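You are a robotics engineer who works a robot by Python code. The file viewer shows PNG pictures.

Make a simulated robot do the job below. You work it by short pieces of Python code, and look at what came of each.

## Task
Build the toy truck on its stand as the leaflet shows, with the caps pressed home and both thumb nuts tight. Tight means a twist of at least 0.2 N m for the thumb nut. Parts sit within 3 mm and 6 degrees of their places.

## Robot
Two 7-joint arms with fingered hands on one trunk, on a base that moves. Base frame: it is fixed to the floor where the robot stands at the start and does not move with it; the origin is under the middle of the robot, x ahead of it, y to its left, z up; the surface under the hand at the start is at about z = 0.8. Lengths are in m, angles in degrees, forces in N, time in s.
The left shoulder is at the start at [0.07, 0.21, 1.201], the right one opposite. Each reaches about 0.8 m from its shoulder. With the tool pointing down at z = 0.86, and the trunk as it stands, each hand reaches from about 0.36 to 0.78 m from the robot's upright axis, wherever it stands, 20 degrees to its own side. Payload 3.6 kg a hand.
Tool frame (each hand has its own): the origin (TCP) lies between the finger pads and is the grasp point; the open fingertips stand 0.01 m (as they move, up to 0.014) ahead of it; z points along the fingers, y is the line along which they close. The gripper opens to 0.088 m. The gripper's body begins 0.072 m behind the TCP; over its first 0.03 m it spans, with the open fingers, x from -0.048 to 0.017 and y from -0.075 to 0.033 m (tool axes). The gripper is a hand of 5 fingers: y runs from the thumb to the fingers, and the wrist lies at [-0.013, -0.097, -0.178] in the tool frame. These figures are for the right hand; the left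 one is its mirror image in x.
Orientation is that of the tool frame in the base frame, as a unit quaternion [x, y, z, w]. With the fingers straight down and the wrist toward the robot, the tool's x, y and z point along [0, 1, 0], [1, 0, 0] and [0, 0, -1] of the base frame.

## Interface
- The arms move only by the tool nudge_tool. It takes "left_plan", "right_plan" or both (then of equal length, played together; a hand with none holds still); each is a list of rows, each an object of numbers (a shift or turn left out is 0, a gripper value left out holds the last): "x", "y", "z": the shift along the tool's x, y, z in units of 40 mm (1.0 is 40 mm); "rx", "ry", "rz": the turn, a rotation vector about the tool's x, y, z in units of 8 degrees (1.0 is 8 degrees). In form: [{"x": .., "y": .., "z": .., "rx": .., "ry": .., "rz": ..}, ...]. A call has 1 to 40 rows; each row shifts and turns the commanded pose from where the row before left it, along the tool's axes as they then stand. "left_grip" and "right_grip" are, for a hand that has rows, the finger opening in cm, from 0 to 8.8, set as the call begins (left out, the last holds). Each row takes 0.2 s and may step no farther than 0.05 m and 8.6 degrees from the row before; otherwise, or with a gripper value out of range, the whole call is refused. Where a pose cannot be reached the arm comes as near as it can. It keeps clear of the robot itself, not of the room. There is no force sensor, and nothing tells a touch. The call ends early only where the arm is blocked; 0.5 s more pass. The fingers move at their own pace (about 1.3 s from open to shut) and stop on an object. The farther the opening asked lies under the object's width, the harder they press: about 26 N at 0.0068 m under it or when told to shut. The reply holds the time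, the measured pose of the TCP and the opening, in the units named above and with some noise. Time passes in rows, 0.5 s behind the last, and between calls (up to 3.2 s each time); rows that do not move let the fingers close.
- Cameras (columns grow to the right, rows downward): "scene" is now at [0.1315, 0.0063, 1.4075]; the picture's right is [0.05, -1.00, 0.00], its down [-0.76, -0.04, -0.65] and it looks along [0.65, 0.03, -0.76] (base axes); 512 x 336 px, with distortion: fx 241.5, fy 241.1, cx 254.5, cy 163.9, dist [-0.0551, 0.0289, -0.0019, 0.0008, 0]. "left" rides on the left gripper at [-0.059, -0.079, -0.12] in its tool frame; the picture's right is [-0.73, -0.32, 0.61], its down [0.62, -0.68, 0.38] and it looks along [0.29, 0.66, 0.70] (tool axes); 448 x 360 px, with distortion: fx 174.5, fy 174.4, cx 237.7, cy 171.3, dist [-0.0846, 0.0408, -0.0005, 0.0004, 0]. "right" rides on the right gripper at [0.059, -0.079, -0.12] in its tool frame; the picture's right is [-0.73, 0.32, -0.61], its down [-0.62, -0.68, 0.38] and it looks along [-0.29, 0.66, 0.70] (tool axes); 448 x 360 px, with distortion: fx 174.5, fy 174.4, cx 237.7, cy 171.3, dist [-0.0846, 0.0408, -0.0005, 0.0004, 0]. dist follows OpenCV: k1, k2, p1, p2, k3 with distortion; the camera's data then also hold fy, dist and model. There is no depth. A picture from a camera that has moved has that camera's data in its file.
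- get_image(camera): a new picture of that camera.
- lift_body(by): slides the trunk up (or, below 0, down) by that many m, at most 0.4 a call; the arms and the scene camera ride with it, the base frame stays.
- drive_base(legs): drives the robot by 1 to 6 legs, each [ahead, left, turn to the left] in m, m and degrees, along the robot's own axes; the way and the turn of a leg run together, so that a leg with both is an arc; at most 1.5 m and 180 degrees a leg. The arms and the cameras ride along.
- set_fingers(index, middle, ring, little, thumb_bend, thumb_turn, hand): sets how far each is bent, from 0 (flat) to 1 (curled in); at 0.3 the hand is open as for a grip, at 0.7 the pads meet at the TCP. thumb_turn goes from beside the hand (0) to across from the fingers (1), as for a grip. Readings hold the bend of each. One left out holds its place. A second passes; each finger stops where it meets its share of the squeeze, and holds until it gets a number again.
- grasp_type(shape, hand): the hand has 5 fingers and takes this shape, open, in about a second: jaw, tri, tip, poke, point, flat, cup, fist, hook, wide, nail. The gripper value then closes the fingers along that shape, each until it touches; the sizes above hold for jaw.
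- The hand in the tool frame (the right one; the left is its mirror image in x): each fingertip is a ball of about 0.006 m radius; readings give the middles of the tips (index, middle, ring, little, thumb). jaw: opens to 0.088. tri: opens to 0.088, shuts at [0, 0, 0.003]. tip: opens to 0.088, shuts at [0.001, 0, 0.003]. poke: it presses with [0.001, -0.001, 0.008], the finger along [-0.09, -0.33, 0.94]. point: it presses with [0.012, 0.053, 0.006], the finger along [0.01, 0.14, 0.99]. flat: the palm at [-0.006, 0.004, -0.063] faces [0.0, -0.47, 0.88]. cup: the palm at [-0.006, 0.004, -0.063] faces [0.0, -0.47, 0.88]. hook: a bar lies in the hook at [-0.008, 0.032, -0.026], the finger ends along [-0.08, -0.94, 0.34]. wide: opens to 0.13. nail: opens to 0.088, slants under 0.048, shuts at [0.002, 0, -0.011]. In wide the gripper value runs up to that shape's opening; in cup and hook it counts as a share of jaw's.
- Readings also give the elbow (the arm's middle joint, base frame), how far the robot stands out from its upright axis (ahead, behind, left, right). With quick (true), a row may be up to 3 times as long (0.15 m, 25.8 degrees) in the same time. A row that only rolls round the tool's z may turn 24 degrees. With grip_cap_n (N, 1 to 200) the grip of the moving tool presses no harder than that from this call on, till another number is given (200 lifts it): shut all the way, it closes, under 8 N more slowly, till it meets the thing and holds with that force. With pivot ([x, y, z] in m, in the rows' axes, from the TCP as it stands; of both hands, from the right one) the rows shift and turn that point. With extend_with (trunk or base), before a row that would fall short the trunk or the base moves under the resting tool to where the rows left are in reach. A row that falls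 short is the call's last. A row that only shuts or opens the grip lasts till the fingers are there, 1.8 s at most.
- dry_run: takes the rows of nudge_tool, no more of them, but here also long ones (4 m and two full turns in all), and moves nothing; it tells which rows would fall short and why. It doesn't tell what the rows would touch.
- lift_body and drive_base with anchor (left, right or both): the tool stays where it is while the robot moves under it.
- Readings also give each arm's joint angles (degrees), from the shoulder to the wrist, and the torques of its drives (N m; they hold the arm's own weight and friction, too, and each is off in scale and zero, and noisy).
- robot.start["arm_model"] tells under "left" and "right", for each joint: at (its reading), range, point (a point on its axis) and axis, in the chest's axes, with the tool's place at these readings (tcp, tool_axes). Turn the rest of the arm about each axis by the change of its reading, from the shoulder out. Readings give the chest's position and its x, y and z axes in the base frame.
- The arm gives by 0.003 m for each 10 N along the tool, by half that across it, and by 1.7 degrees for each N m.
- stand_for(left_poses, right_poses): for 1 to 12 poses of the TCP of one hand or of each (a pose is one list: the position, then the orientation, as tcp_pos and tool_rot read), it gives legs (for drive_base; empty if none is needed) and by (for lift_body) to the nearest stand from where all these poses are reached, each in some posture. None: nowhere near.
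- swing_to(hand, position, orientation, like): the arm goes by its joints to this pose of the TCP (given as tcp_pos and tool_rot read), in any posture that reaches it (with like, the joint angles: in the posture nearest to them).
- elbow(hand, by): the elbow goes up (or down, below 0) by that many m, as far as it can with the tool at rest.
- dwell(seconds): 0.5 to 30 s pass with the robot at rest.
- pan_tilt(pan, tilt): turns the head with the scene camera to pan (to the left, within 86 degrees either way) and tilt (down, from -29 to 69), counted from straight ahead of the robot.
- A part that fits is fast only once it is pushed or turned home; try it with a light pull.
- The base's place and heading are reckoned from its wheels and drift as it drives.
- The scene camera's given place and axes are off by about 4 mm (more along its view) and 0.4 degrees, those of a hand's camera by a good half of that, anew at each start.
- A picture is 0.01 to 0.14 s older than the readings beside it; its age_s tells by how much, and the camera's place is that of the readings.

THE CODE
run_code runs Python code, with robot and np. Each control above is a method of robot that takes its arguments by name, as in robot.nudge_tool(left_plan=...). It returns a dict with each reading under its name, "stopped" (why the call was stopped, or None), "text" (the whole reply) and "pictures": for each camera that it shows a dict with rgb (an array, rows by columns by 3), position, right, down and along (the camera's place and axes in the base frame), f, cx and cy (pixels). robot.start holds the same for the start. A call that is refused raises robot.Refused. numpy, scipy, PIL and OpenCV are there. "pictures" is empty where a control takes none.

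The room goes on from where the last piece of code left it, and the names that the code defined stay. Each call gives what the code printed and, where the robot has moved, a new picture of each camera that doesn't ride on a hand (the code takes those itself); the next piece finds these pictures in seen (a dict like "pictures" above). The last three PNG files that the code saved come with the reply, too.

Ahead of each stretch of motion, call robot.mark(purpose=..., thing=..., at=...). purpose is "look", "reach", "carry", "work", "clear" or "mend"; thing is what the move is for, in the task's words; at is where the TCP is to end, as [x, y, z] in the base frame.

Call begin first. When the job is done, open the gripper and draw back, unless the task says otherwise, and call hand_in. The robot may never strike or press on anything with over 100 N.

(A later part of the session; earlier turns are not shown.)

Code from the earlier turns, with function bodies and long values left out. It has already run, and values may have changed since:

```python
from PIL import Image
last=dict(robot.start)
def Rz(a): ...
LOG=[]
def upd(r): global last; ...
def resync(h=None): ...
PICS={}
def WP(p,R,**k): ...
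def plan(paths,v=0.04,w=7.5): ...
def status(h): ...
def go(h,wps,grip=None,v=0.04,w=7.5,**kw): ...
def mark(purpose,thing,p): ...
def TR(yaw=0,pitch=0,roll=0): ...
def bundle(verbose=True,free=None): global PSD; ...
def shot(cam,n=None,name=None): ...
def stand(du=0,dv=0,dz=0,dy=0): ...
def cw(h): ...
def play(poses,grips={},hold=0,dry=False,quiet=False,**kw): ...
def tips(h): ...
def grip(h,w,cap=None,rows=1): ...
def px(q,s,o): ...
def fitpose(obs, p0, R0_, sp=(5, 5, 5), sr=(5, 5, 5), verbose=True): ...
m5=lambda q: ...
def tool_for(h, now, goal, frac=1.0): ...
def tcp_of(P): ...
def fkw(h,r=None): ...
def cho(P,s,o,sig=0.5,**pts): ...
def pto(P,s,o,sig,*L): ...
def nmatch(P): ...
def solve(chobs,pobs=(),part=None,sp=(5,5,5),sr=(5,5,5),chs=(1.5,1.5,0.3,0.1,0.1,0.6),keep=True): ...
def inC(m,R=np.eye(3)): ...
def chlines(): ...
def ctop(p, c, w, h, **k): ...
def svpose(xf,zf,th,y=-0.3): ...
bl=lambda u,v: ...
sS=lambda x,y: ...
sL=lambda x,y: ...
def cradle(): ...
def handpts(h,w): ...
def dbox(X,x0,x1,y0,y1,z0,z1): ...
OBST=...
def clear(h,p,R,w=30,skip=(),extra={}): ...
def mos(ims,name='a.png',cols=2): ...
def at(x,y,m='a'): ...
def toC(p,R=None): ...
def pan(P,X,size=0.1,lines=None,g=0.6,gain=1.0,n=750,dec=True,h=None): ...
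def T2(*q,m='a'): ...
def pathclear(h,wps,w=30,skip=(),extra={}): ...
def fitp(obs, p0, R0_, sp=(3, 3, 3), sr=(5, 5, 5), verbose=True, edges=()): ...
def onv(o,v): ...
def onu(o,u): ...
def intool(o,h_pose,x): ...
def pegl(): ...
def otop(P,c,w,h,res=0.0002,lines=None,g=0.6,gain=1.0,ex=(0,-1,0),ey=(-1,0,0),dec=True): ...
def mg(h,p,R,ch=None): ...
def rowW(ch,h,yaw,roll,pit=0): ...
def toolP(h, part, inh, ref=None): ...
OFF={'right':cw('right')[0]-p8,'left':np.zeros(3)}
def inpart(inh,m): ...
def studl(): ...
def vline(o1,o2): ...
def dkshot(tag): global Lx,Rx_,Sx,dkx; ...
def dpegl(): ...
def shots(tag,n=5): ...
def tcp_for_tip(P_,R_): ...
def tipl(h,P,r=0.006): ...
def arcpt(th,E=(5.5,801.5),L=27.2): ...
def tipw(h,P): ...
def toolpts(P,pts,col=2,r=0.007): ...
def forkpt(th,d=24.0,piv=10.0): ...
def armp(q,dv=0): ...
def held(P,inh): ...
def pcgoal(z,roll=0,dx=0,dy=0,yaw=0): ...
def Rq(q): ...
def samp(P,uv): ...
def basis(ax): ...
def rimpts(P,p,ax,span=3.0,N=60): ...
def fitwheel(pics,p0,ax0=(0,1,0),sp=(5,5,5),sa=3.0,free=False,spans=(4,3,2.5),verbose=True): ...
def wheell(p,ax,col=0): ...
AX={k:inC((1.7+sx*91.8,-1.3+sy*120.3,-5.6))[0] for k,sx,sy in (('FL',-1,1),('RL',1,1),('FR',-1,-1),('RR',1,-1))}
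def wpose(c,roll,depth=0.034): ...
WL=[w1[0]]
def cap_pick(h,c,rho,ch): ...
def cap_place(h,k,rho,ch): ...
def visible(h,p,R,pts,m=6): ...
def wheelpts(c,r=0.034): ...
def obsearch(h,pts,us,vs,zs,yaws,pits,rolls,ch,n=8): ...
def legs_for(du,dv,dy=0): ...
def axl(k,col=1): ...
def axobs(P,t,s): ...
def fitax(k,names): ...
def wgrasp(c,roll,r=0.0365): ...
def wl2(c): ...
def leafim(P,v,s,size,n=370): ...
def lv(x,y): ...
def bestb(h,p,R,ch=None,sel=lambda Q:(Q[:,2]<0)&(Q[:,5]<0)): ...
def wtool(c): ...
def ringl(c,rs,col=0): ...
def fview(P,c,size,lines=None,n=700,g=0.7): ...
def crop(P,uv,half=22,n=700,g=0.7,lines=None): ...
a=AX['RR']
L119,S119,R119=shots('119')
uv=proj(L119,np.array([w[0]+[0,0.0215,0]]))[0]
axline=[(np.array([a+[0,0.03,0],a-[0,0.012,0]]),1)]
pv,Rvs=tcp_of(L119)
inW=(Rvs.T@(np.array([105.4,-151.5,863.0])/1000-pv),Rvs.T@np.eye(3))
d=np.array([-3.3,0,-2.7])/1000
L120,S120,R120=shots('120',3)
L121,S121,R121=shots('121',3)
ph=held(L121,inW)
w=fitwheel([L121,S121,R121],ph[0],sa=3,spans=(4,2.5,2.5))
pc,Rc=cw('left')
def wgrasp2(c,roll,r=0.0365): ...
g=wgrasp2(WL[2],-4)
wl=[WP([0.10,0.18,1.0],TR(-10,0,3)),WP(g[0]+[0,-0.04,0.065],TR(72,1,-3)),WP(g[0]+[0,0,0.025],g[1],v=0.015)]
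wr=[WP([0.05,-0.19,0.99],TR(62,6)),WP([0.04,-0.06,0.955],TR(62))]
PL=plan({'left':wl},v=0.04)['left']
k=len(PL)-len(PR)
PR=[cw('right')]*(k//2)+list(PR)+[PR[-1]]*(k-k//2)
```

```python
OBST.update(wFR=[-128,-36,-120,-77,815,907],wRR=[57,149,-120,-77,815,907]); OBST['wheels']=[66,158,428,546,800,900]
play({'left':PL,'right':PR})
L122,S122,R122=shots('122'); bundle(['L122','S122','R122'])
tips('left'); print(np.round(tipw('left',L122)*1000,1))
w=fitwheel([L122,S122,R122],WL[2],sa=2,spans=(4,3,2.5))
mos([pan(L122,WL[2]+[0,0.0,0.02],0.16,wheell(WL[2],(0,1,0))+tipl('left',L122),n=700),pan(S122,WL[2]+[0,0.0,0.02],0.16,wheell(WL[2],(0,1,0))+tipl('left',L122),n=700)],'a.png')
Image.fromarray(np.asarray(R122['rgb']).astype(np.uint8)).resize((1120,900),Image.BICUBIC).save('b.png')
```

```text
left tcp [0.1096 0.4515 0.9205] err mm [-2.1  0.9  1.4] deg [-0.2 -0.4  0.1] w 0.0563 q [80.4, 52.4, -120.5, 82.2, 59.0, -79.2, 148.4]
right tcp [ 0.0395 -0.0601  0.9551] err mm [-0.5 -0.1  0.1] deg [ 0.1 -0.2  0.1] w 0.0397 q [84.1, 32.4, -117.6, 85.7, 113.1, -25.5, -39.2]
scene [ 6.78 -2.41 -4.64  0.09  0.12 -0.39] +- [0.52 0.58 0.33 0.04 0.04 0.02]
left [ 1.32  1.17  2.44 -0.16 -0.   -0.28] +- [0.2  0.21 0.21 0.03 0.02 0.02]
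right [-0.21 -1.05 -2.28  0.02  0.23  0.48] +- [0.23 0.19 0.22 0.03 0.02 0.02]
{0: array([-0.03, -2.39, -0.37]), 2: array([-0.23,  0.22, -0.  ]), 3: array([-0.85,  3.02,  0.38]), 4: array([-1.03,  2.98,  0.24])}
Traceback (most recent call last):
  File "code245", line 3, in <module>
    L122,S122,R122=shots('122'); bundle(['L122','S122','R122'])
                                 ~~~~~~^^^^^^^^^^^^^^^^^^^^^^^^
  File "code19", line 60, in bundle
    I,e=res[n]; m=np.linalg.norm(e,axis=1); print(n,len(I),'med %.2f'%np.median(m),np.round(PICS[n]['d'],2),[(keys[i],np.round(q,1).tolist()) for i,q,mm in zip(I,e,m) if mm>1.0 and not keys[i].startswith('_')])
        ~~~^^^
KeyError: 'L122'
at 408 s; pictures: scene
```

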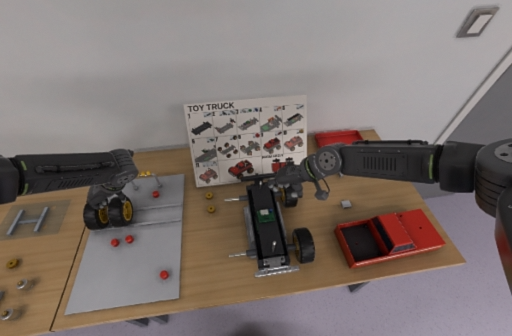

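```python
L122,S122,R122=PICS['L122'],PICS['S122'],PICS['R122']
tips('left'); print(np.round(tipw('left',L122)*1000,1))
w=fitwheel([L122,S122,R122],WL[2],sa=2,spans=(4,3,2.5))
mos([pan(L122,WL[2]+[0,0.0,0.02],0.16,wheell(WL[2],(0,1,0))+tipl('left',L122),n=700),pan(S122,WL[2]+[0,0.0,0.02],0.16,wheell(WL[2],(0,1,0))+tipl('left',L122),n=700)],'a.png')
Image.fromarray(np.asarray(R122['rgb']).astype(np.uint8)).resize((1120,900),Image.BICUBIC).save('b.png')
```

```text
tri 0.0563 bend [0.45, 0.45, 0.95, 0.96, 0.44, 1.0] tips [[-7.0, 34.1, 4.3], [7.4, 33.5, 3.3], [20.3, -6.1, -46.9], [30.7, -7.2, -52.1], [0.1, -35.1, 2.6]]
[[116.8 485.5 917.3]
 [109.8 416.3 917. ]]
wheel [110.2 448.8 856.5] ax [ 0.006  1.    -0.005] sd [0.3 0.2 0.5 0.4 0.3] n [44, 58, 60] rms 0.28
at 408 s; pictures: a.png, b.png
```

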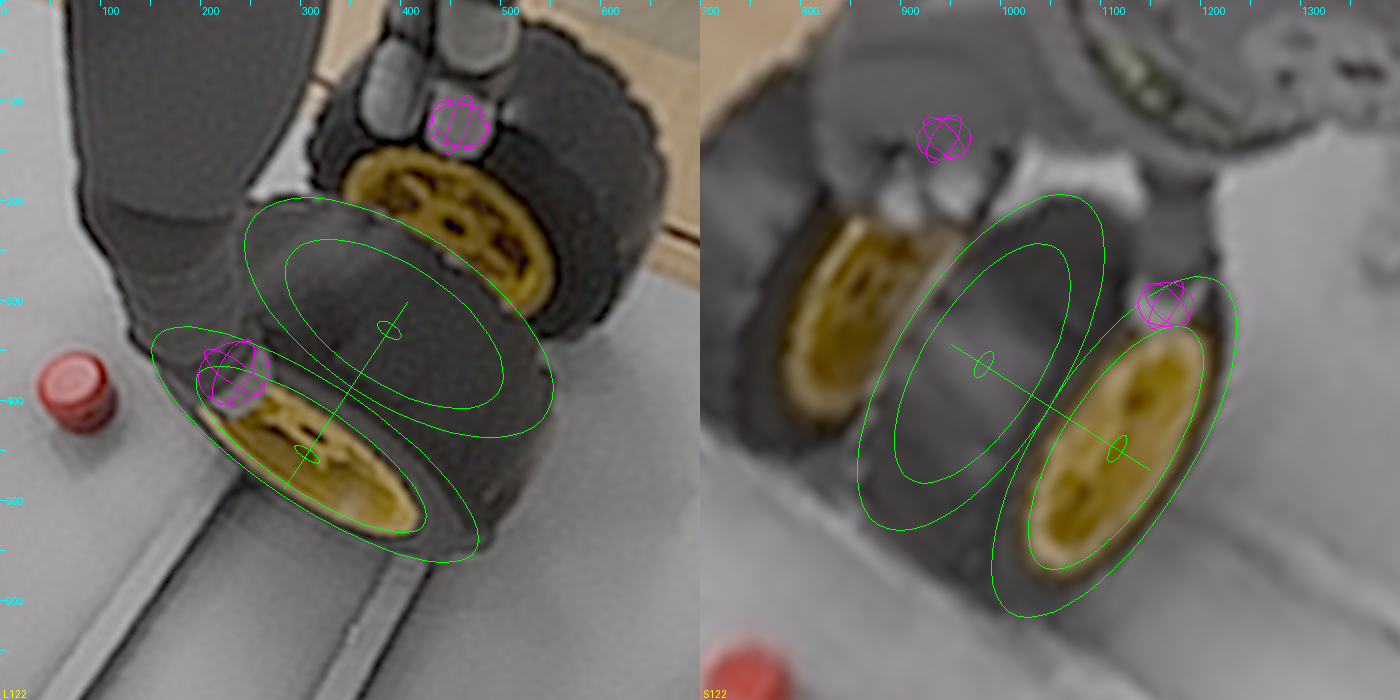

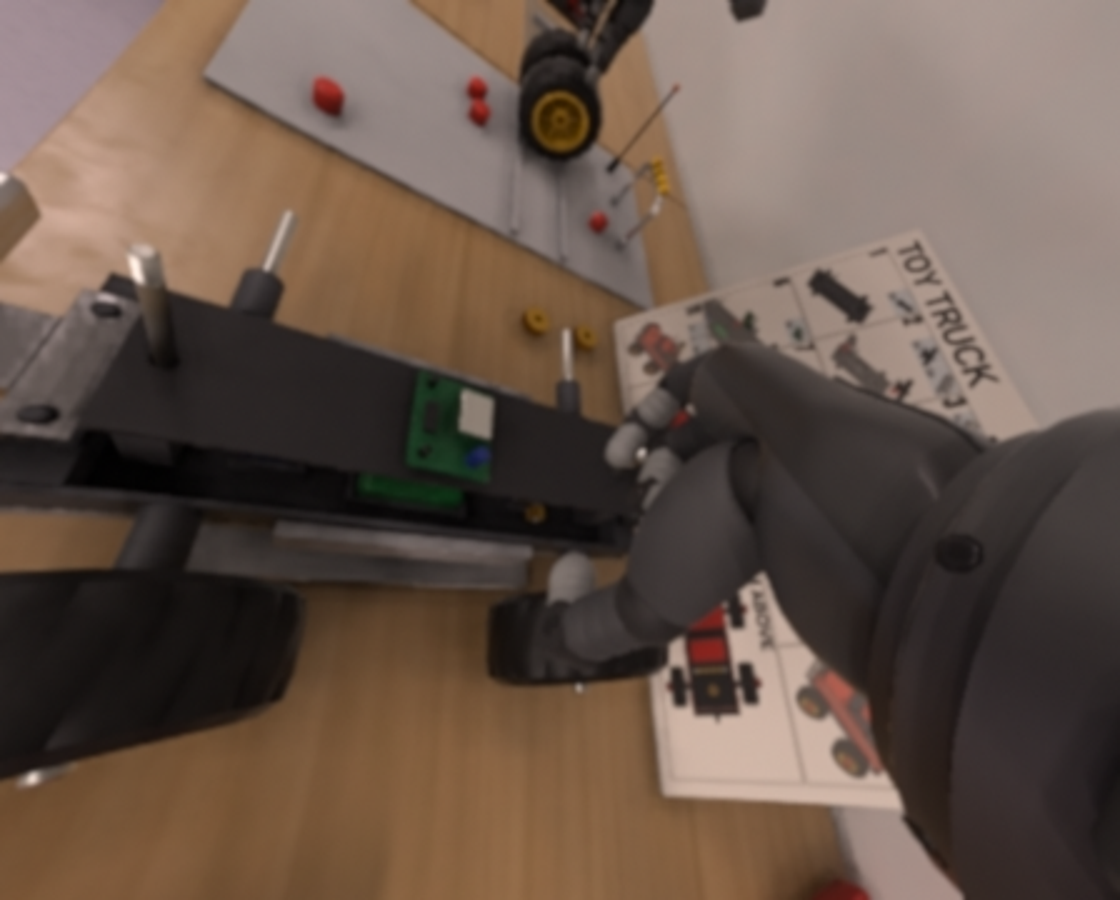

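```python
pc,Rc=cw('left')
go('left',[WP(pc+[0.0005,-0.0008,-0.0252],Rc)],v=0.007)
grip('left',0,cap=14)
L123=shot('left',5,'L123')
pv,Rvs=tcp_of(L123); print(cw('left')[0]-pv, np.round(tipw('left',L123)*1000,1))
w=fitwheel([L123],[0.1102,pv[1]-0.001,0.8562],sa=0.02,sp=(2,2,2),spans=(3,2.5)); wc=w[0]+[0,0.001,0]
inW=(Rvs.T@(wc-pv),Rvs.T@np.eye(3)); print(inW[0])
a=AX['FL']; OFF['left']=np.array([0.0005,0.0,0.0005])
def wtool(c,yaw=0): return toolP('left',(np.array(c,float),Rz(yaw)),inW)
wl=[WP(*wtool(wc+[0,-0.002,0.012]),v=0.006),WP(*wtool([0.098,0.405,0.885],-18),v=0.02),WP(*wtool([0.03,0.30,0.895],-95)),WP(*wtool(a+[0.012,0.07,0.012],-168)),WP(*wtool(a+[0,0.036,0.001],-180),v=0.012),WP(*wtool(a+[0,0.027,0.0],-180),v=0.005)]
print([bestb('left',p,R)[0] for p,R in plan({'left':wl},v=0.035)['left']])
mark('carry','wheel',wtool(a-[0,0.028,0],-180)[0])
go('left',wl,v=0.035)
L124,S124,R124=shots('124')
ph=held(L124,inW); print('pred',np.round((ph[0]-a)*1000,1))
w=fitwheel([L124,S124,R124],ph[0],sa=2,spans=(4,2.5,2.5)); print(np.round((w[0]-a)*1000,1))
w=fitwheel([L124,R124],w[0],sa=2,spans=(3,2.5,2.5)); print(np.round((w[0]-a)*1000,1))
axline=[(np.array([a-[0,0.03,0],a+[0,0.012,0]]),1)]
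mos([pan(L124,w[0],0.12,wheell(*w)+axl('FL'),n=700),pan(R124,a,0.05,None,n=700,g=0.5),pan(S124,a,0.11,wheell(*w)+axl('FL'),n=700,g=0.6),pan(R124,a,0.1,wheell(*w)+axl('FL'),n=700,g=0.5)],'a.png')
```

```text
left tcp [0.1112 0.45   0.8949] err mm [-1.   0.2  1. ] deg [ 0.  -0.2  0. ] w 0.0563 q [77.4, 49.4, -121.7, 77.6, 59.3, -75.7, 149.2]
left tcp [0.1113 0.4499 0.8947] err mm [-1.   0.1  0.8] deg [ 0.  -0.2  0. ] w 0.0367 q [77.4, 49.3, -121.7, 77.5, 59.4, -75.7, 149.3]
tri 0.0367 bend [0.54, 0.54, 0.97, 0.98, 0.53, 1.0] tips [[-6.8, 24.0, 3.1], [7.2, 24.3, 2.9], [20.7, -5.8, -49.0], [30.4, -7.4, -53.9], [-0.3, -26.0, 1.9]]
[ 0.0016 -0.0001 -0.0008] [[117.7 474.  892.7]
 [111.2 423.9 892.3]]
wheel [109.5 449.  852.7] ax [0. 1. 0.] sd [0.3 0.5 1.5 0.  0. ] n [45] rms 0.47 
[ 0.0043 -0.0008  0.0418]
[10, 10, 10, 9, 9, 10, 9, 11, 11, 13, 15, 17, 21, 24, 25, 25, 24, 24, 24, 24, 24, 25, 25, 26, 27, 28, 29, 30, 31, 32, 32, 33]
left tcp [-0.0836  0.1422  0.9054] err mm [-1.3 -0.2  1.2] deg [-0.  -0.   0.2] w 0.0348 q [92.3, 38.4, -145.0, 113.0, 33.9, -3.0, 38.7]
pred [-0.8 26.3  1.3]
wheel [-83.1 143.6 865.4] ax [ 0.015  1.    -0.006] sd [0.2 0.1 0.3 0.4 0.4] n [45, 13, 51] rms 1.15 
[-1.5 28.4  3.7]
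wheel [-83.1 143.6 865.5] ax [ 0.017  1.    -0.004] sd [0.2 0.1 0.3 0.4 0.4] n [45, 51] rms 1.14 
[-1.5 28.4  3.8]
at 418 s; pictures: scene, a.png
```

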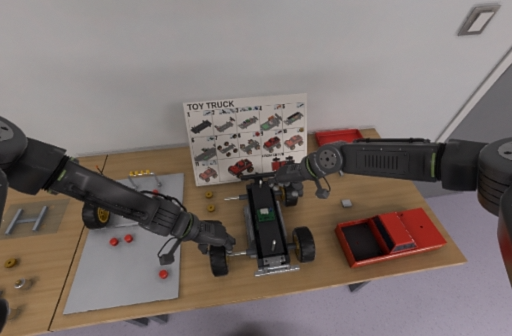

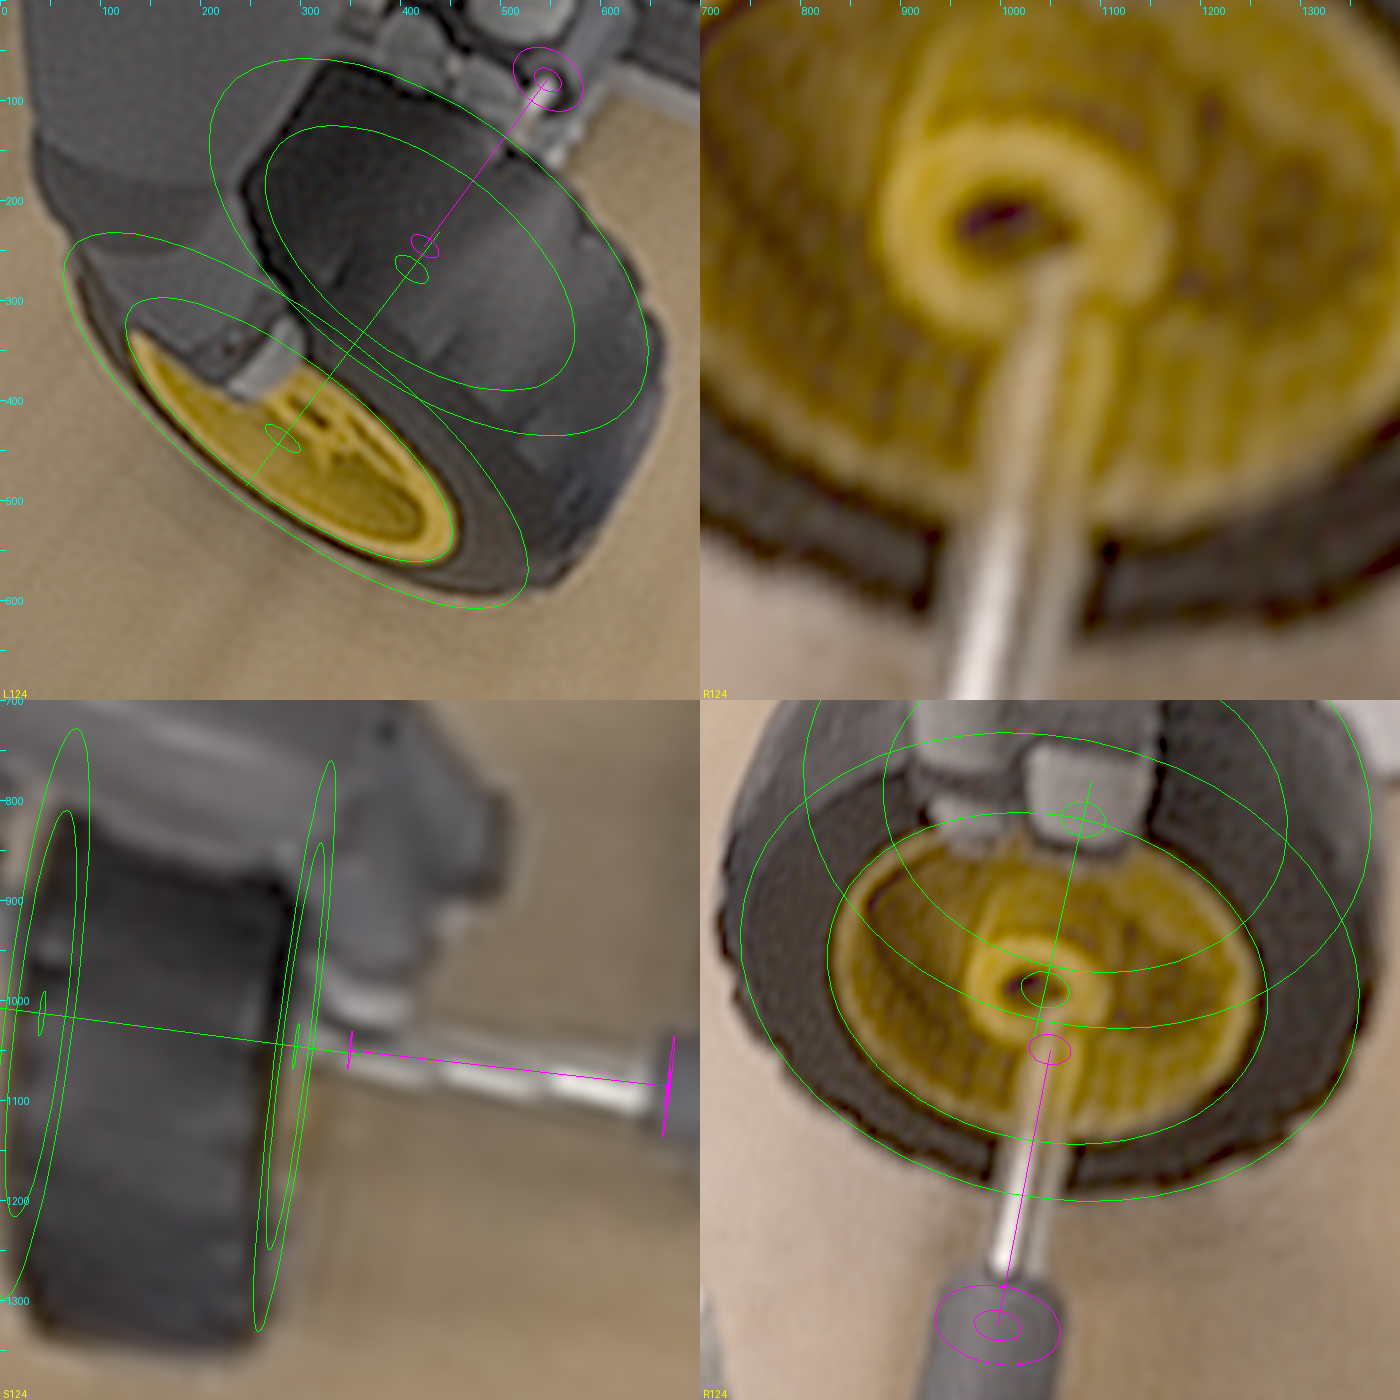

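```python
def axl(k,col=1):
    t=AX[k]; s=np.sign(t[1]); return ringl(t,(0.004,),col)+ringl(t-[0,s*0.0503,0],(0.004,0.008),col)+[(np.array([t,t-[0,s*0.0503,0]]),col)]
ims=[pan(P,a,0.035,axl('FL') if ov else None,n=370,g=0.7) for P in (S122,R122,PICS['L111'],PICS['S112'],S124,R124) for ov in (0,1)]
ims+=[pan(L124,a-[0,0.04,0],0.04,axl('FL') if ov else None,n=370,g=0.7) for ov in (0,1)]
mos(ims,'a.png',cols=4)
```

```text
at 418 s; pictures: a.png
```

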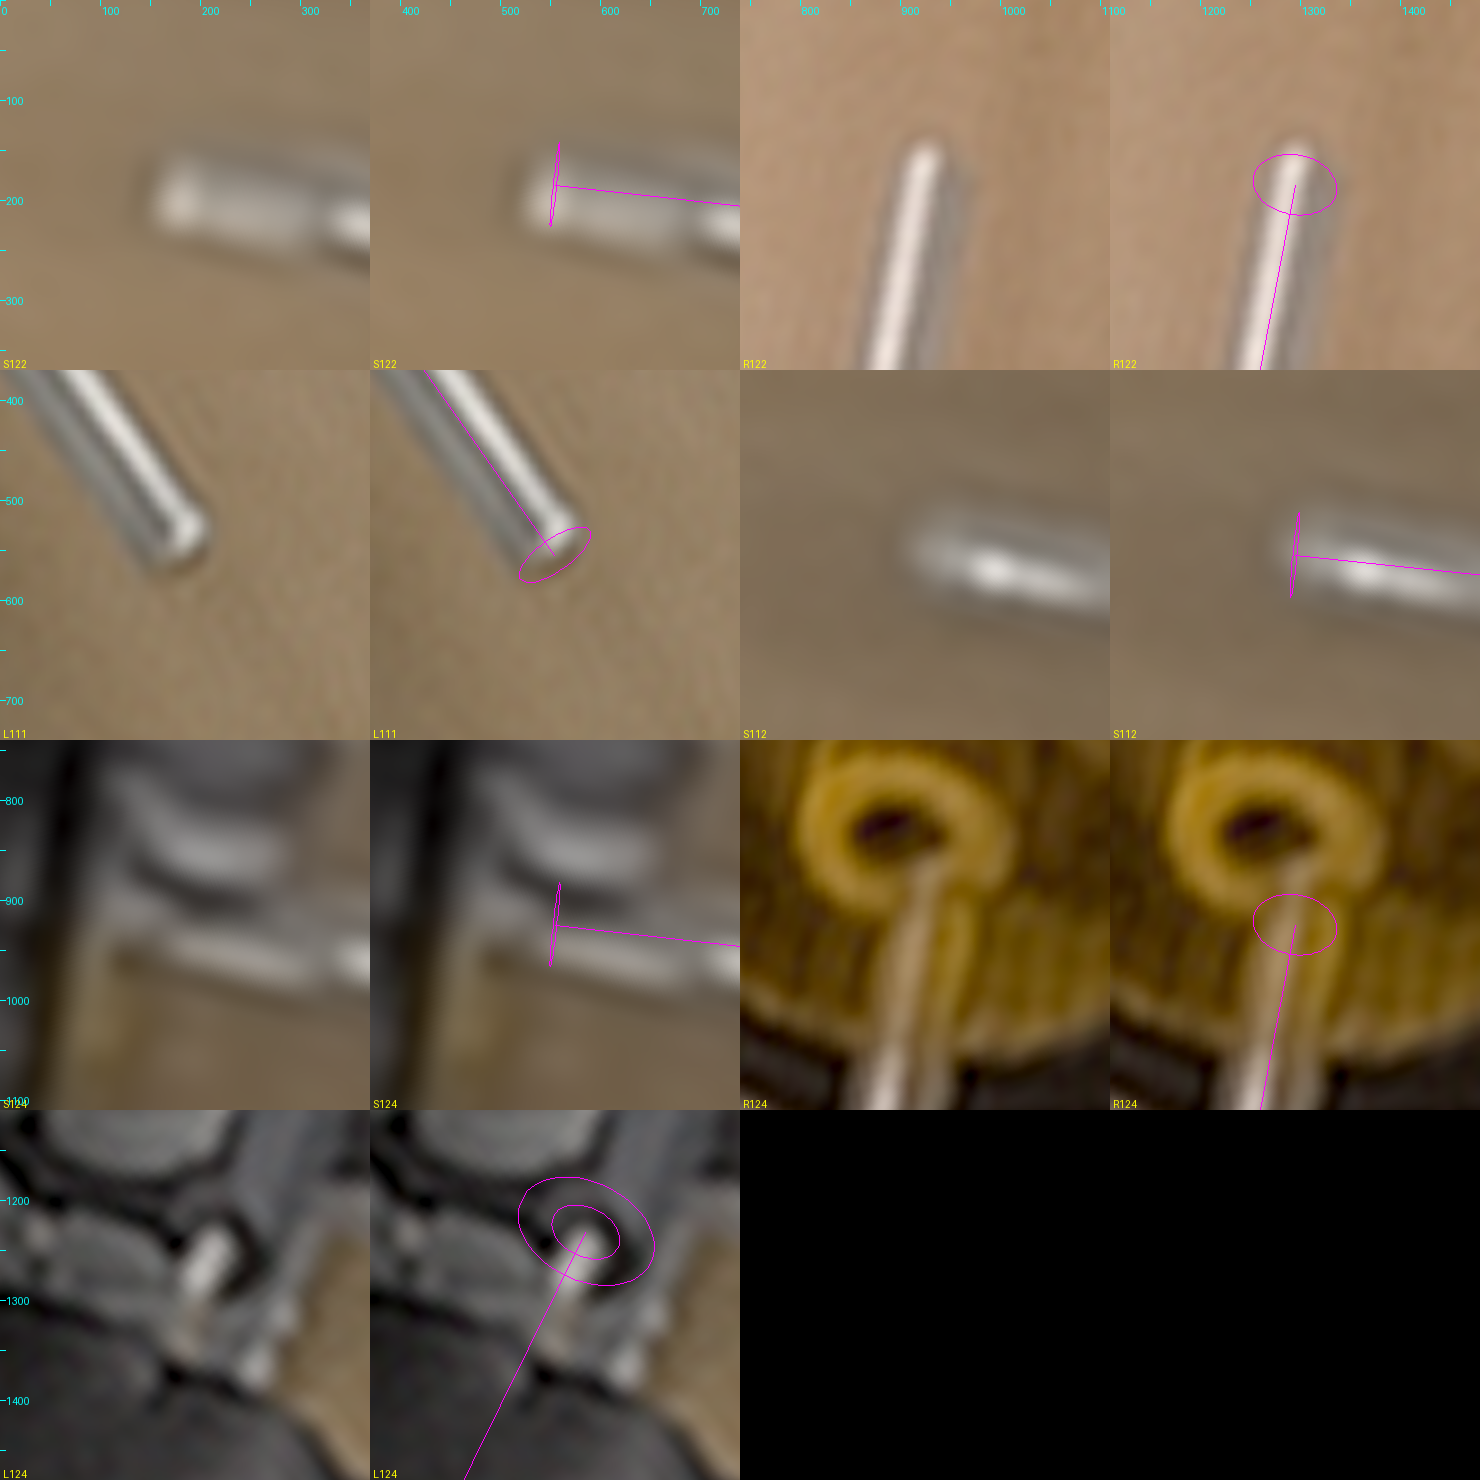

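```python
pc,Rc=cw('left')
pv,Rvs=tcp_of(L124); inW=(Rvs.T@(w[0]-pv),Rvs.T@Rz(180))
d=np.array([2.2,0,-3.8])/1000; Rn=Rz(1.5)@Rc
go('left',[WP(pc+d+[0,-0.001,0],Rn,v=0.002),WP(pc+d+[0,-0.014,0],Rn,v=0.003)])
L125,S125,R125=shots('125',3)
ph=held(L125,inW); print('pred',np.round((ph[0]-a)*1000,1))
w=fitwheel([L125,R125],ph[0],sa=3,spans=(4,2.5,2.5)); print(np.round((w[0]-a)*1000,1))
mos([pan(L125,w[0],0.12,wheell(*w)+axl('FL'),n=700),pan(R125,a-[0,0.01,0],0.05,None,n=700,g=0.5),pan(S125,a,0.11,wheell(*w)+axl('FL'),n=700,g=0.6)],'a.png')
```

```text
left tcp [-0.0831  0.1294  0.9001] err mm [-3.   1.  -0.3] deg [-0.1 -0.2  0.1] w 0.0348 q [89.5, 38.0, -141.6, 112.2, 34.0, -5.7, 39.3]
pred [-0.6 15.3 -0.8]
wheel [-82.  130.8 861.8] ax [-0.01   1.    -0.004] sd [0.3 0.2 0.6 0.4 0.4] n [45, 48] rms 1.14 
[-0.4 15.6  0.1]
at 420 s; pictures: scene, a.png
```

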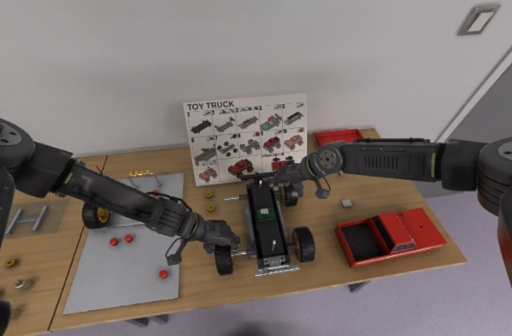

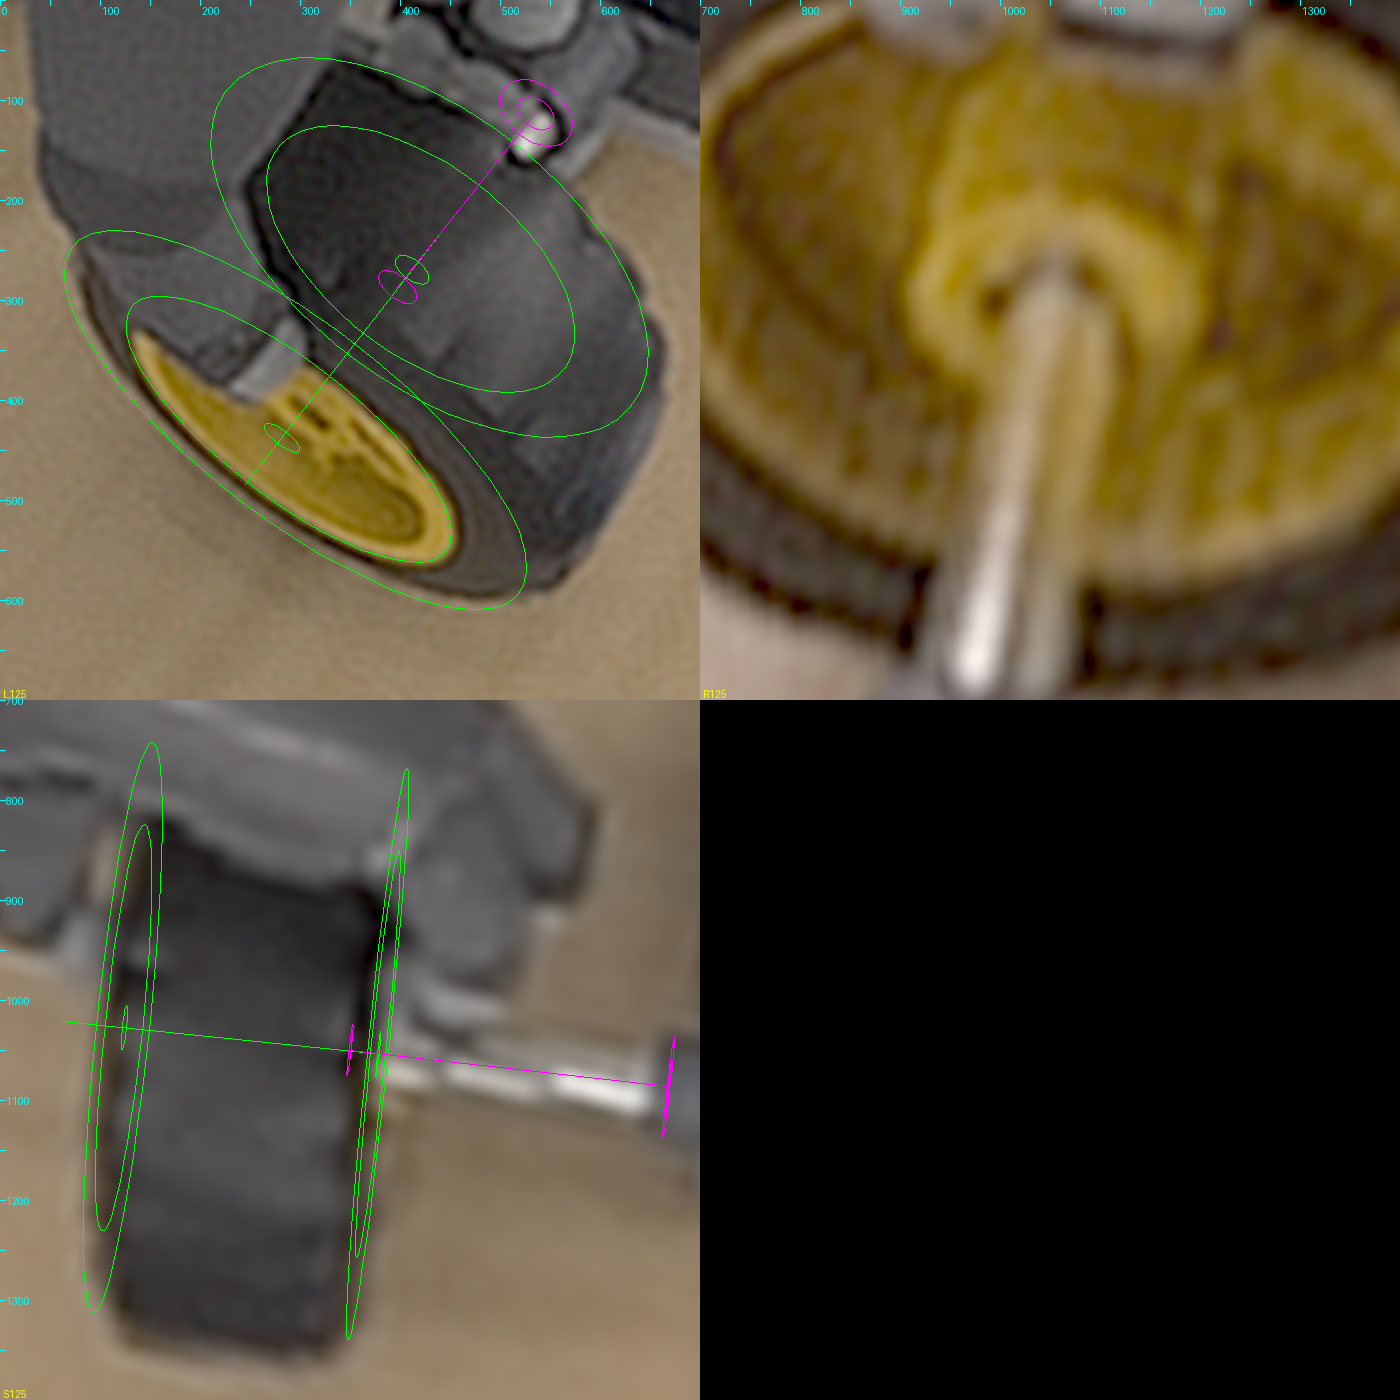

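```python
pc,Rc=cw('left')
go('left',[WP(pc+[0,-0.036,0.0],Rc,v=0.008),WP(pc+[0,-0.0442,0.0],Rc,v=0.004)])
L126,S126,R126=shots('126',3)
ph=held(L126,inW); print('pred',np.round((ph[0]-a)*1000,1))
w=fitwheel([L126,R126],ph[0],sa=3,spans=(4,2.5,2.5)); print(np.round((w[0]-a)*1000,1))
ims=[pan(L126,w[0],0.12,wheell(*w)+axl('FL'),n=700),pan(S126,a-[0,0.04,0],0.11,None,n=700,g=0.6)]
if abs((w[0]-a)[1]+0.027)<0.003:
    pc,Rc=cw('left'); g=wgrasp2(WL[3]+[-0.001,-0.0007,0.0008],0)
    mark('clear','wheel',pc+[0,0,0.02])
    go('left',[WP(pc+[0,0,0.0005],Rc,v=0.0004),WP(pc+[0.0,0.001,0.02],Rc,v=0.012)],grip=5.5)
    mark('reach','wheel',g[0])
    wl=[WP([-0.04,0.20,0.95],TR(-50,0,0)),WP(g[0]+[-0.02,-0.06,0.06],TR(66,1,0)),WP(g[0]+[0.001,0,0.022],g[1],v=0.015)]
    print([bestb('left',p,R)[0] for p,R in plan({'left':wl})['left']])
    go('left',wl)
    L127,S127,R127=shots('127')
    print(np.round(tipw('left',L127)*1000,1))
    w=fitwheel([L127,S127,R127],WL[3],sa=2,spans=(4,3,2.5))
    ims+=[pan(L127,WL[3]+[0,0.0,0.02],0.16,wheell(*w)+tipl('left',L127),n=700),pan(S127,a-[0,0.04,0],0.11,None,n=700,g=0.6)]
mos(ims,'a.png')
```

```text
left tcp [-0.0835  0.0853  0.9015] err mm [-3.4  1.2  1.1] deg [ 0.3 -0.3  0. ] w 0.0341 q [87.3, 31.3, -137.3, 109.4, 36.5, -9.1, 41.7]
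pred [ -0.9 -28.3   0.2]
wheel [-81.1  88.7 862. ] ax [-0.014  1.     0.028] sd [0.2 0.2 0.5 0.4 0.5] n [45, 45] rms 1.28 
[  0.5 -26.5   0.3]
left tcp [-0.0824  0.0846  0.9196] err mm [-2.3 -0.6 -0.8] deg [-0.1 -0.2  0.1] w 0.056 q [91.0, 31.9, -138.3, 112.3, 37.9, -9.3, 42.1]
[30, 27, 24, 21, 19, 17, 16, 16, 16, 16, 17, 18, 19, 20, 17, 15, 14, 12, 11, 10, 10, 9, 9, 10, 11, 12, 12]
left tcp [0.1104 0.5231 0.9173] err mm [-1.6 -0.3  0.4] deg [-0.3  0.   0.1] w 0.056 q [75.9, 58.5, -113.9, 74.6, 58.4, -76.7, 134.0]
[[117.9 556.5 914. ]
 [110.  488.3 913.4]]
wheel [110.3 520.7 857.1] ax [ 0.011  1.    -0.004] sd [0.3 0.2 0.5 0.4 0.3] n [43, 59, 60] rms 0.36
at 431 s; pictures: scene, a.png
```

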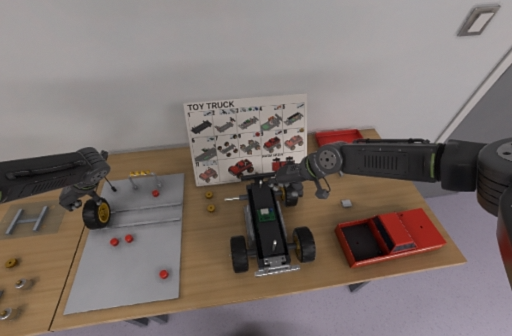

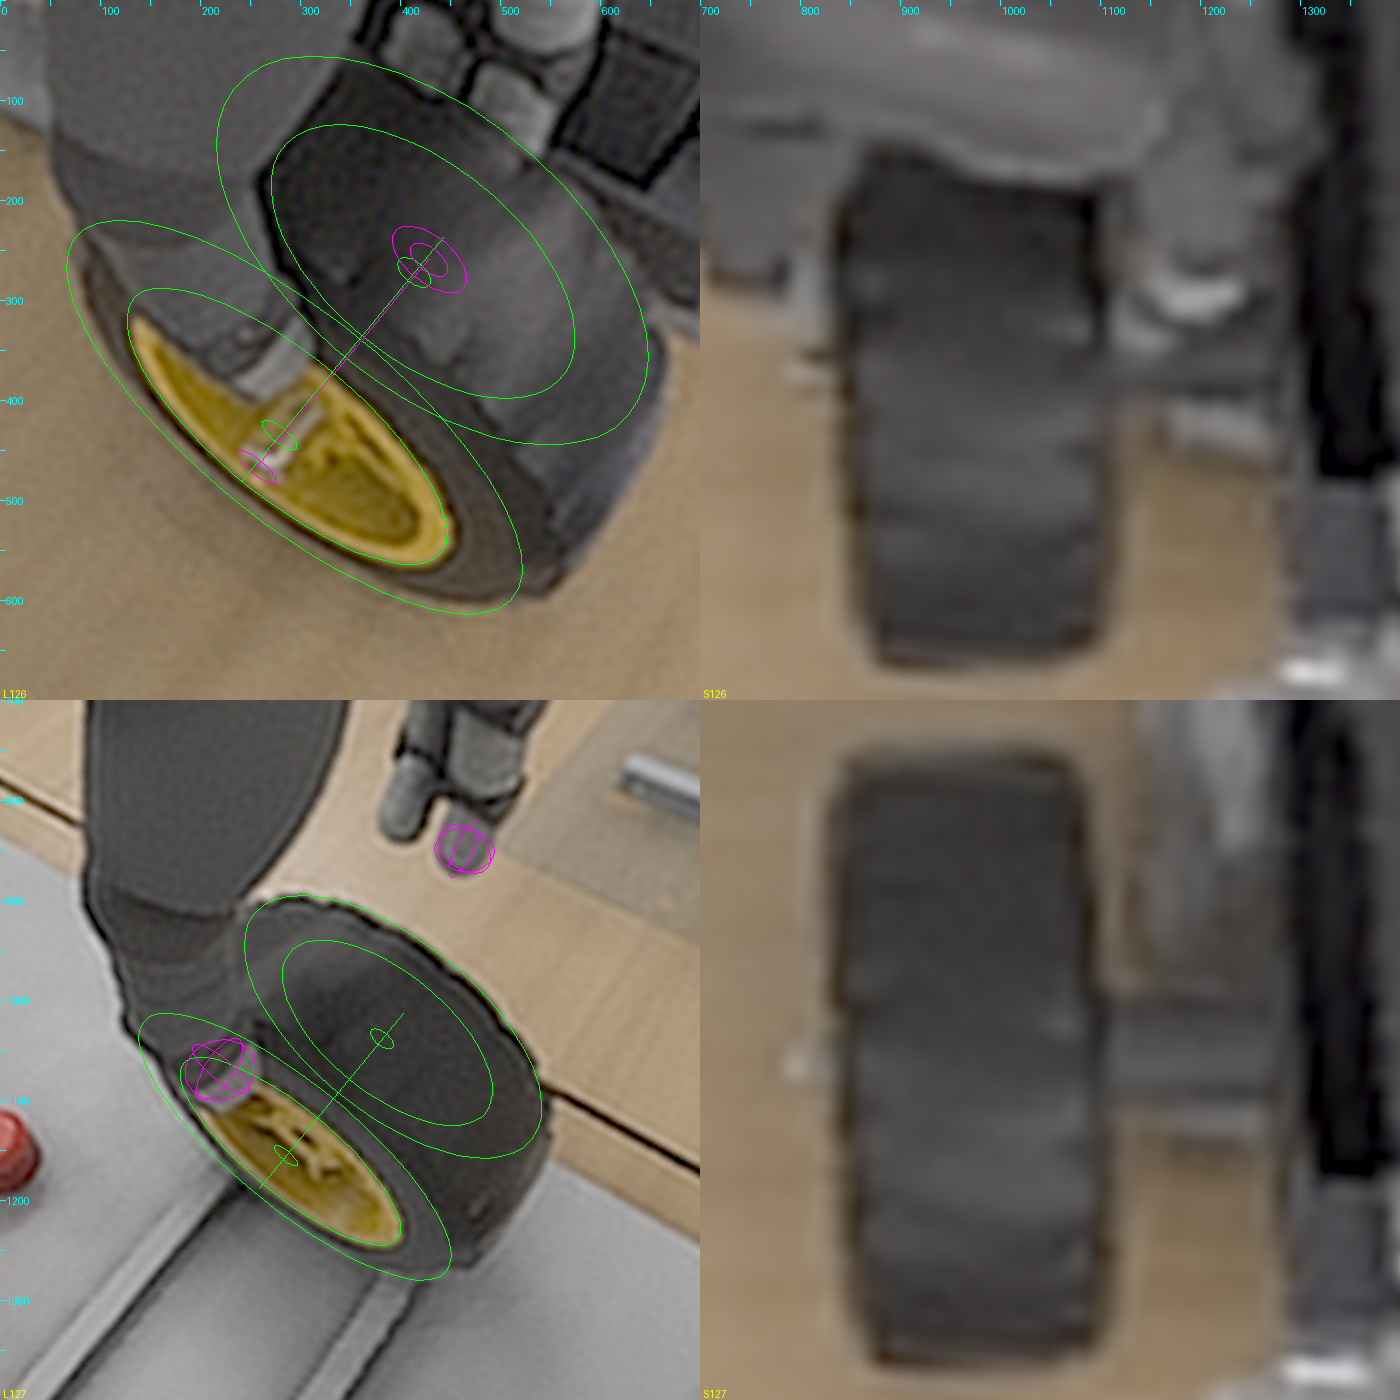

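```python
OBST.update(wFL=[-128,-36,66,111,815,907]); OBST.pop('wheels')
pc,Rc=cw('left')
mark('reach','wheel',pc-[0,0,0.021])
go('left',[WP(pc+[0.0,-0.0003,-0.0214],Rc)],v=0.007)
grip('left',0,cap=14)
L128=shot('left',5,'L128')
pv,Rvs=tcp_of(L128); print(cw('left')[0]-pv, np.round(tipw('left',L128)*1000,1))
wc=np.array([0.1104,pv[1]-0.0005,0.8556])
inW=(Rvs.T@(wc-pv),Rvs.T@np.eye(3)); print(inW[0])
a=AX['RL']+[0,0.0015,0]; OFF['left']=np.array([0.0015,0.0,0.0])
wl=[WP(*wtool(wc+[0,-0.002,0.012]),v=0.006),WP(*wtool([0.10,0.47,0.89],-20),v=0.02),WP(*wtool([0.085,0.32,0.905],-100)),WP(*wtool(a+[-0.002,0.06,0.03],-170)),WP(*wtool(a+[0,0.032,0.012],-179),v=0.012),WP(*wtool(a+[0,0.0255,0.002],-179),v=0.005)]
print([bestb('left',p,R)[0] for p,R in plan({'left':wl},v=0.035)['left']])
mark('carry','wheel',wtool(a-[0,0.028,0],-180)[0])
go('left',wl,v=0.035)
L129,S129,R129=shots('129')
ph=held(L129,inW); print('pred',np.round((ph[0]-a)*1000,1))
w=fitwheel([L129,R129],ph[0],sa=2,spans=(4,2.5,2.5)); print(np.round((w[0]-a)*1000,1))
mos([pan(L129,w[0],0.12,wheell(*w)+axl('RL'),n=700),pan(R129,a,0.05,None,n=700,g=0.5),pan(S129,a,0.07,wheell(*w)+axl('RL'),n=700,g=0.6),pan(R129,a,0.1,wheell(*w)+axl('RL'),n=700,g=0.5)],'a.png')
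```

```text
left tcp [0.1107 0.5236 0.8967] err mm [-1.3  0.4  1.2] deg [-0.3  0.   0.1] w 0.056 q [72.9, 56.4, -113.6, 71.2, 58.4, -74.3, 134.4]
left tcp [0.1107 0.5235 0.8966] err mm [-1.3  0.3  1.1] deg [-0.2 -0.1  0.1] w 0.0358 q [72.9, 56.4, -113.6, 71.2, 58.3, -74.2, 134.5]
tri 0.0358 bend [0.55, 0.55, 0.96, 0.97, 0.53, 1.0] tips [[-7.6, 21.5, 3.3], [7.9, 22.1, 3.2], [21.0, -6.9, -47.9], [30.4, -7.3, -53.3], [0.2, -27.5, 1.9]]
[ 0.0018 -0.0012 -0.0009] [[117.8 545.9 893.6]
 [110.1 496.9 894. ]]
[-0.0001 -0.0014  0.0408]
[13, 13, 13, 12, 12, 12, 12, 14, 15, 17, 19, 22, 25, 29, 32, 35, 35, 37, 38, 41, 43, 46, 50, 51, 49, 47, 46, 44, 42, 42, 42, 42]
left tcp [0.0953 0.223  0.938 ] err mm [-9.1 81.3 33.4] deg [-0.  -0.2 32.4] w 0.0327 q [97.9, 45.3, -144.6, 95.0, 74.1, -2.6, 19.3]
pred [ -7.6 107.2  35.3]
wheel [ 93.2 226.5 895.6] ax [-0.525  0.851  0.006] sd [0.4 0.2 0.7 0.8 0.8] n [33, 39] rms 2.19 
[ -9.5 109.8  33.8]
at 440 s; pictures: scene, a.png
```

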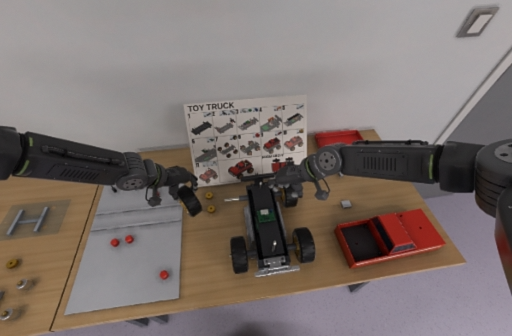

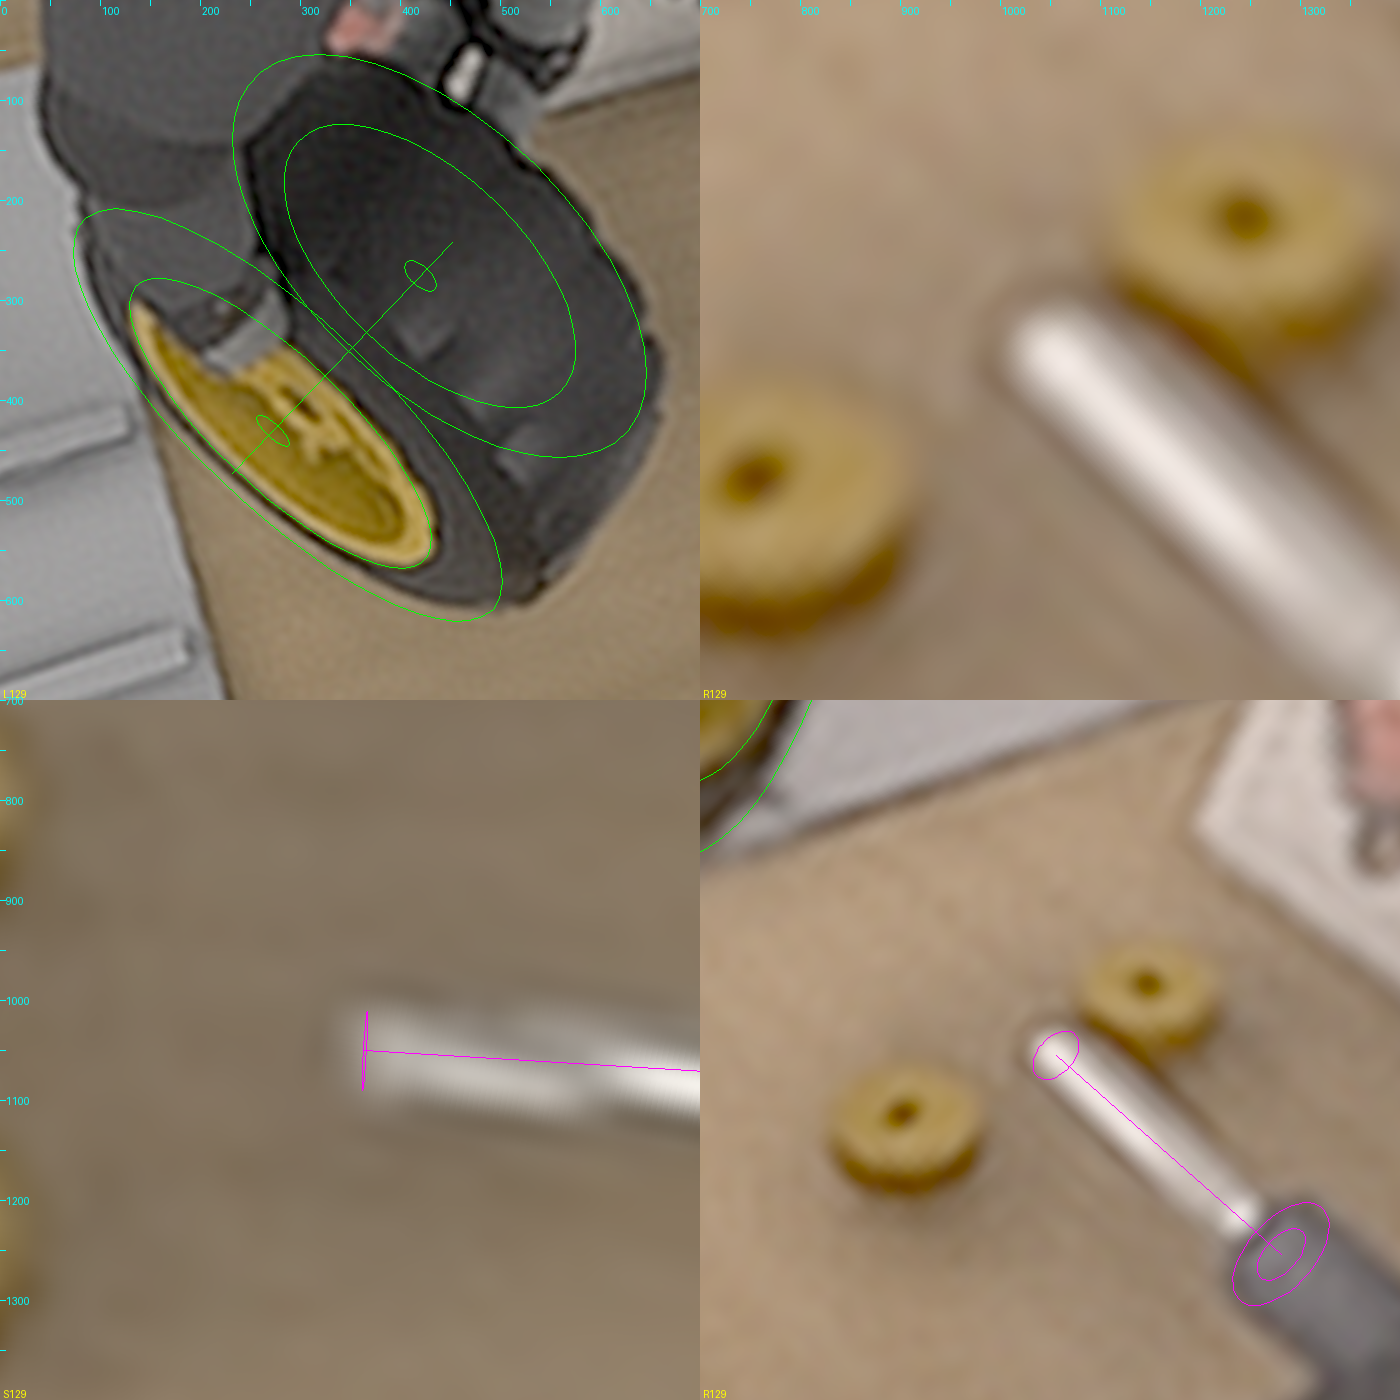

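```python
print([l for l in LOG[-1]['text'].split('\n') if not l.startswith(('left_','right_'))][:12]); print(LOG[-1].keys())
resync('left'); status('left')
pv,Rvs=tcp_of(L129); inW=(Rvs.T@(w[0]-pv),inW[1]); print(inW[0])
wl=[WP(*wtool(a+[-0.002,0.06,0.03],-170)),WP(*wtool(a+[0,0.032,0.012],-179),v=0.012),WP(*wtool(a+[0,0.0255,0.002],-179),v=0.005)]
go('left',wl,v=0.02,w=4,dry=True)
```

```text
['t: 440.0', 'left hand out of reach, approached as far as the arm can: row 24 (row 24: joint 3 at its end (1 is at the shoulder); short by 0.014 m and 7.0 degrees)', "left joints allow a turn about the tool's z of: [0.0, 0.0]", 'trunk travel left (down, up): [-0.857, 0.083]', 'robot x, y, heading: [0.1579, 0.3789, -29.2]', 'stands out: [0.58, 0.267, 0.495, 0.43]', 'chest position: [0.1593, 0.3852, 1.3271]', 'chest axes: [[0.8729, -0.4879, -0.0033], [0.4879, 0.8729, -0.0005], [0.0031, -0.0011, 1.0]]', 'head pan, tilt: [3.1, 49.3]']
dict_keys(['stopped', 'text', 't', 'left_tcp_pos', 'left_tool_rot', 'left_grip_width', 'left_shape', 'left_bend', 'left_fingertips', 'left_joint angles', 'left_joint torques', 'left_elbow', 'left hand out of reach, approached as far as the arm can', 'right_tcp_pos', 'right_tool_rot', 'right_grip_width', 'right_shape', 'right_bend', 'right_fingertips', 'right_joint angles', 'right_joint torques', 'right_elbow', "left joints allow a turn about the tool's z of", 'trunk travel left (down, up)', 'robot x, y, heading', 'stands out', 'chest position', 'chest axes', 'head pan, tilt'])
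left tcp [0.0953 0.2231 0.938 ] err mm [0. 0. 0.] deg [0. 0. 0.] w 0.0327 q [97.9, 45.3, -144.6, 95.0, 74.1, -2.6, 19.3]
[-0.0002 -0.0046  0.0422]
12 rows: every row is in reach
at 440 s; pictures: scene
```

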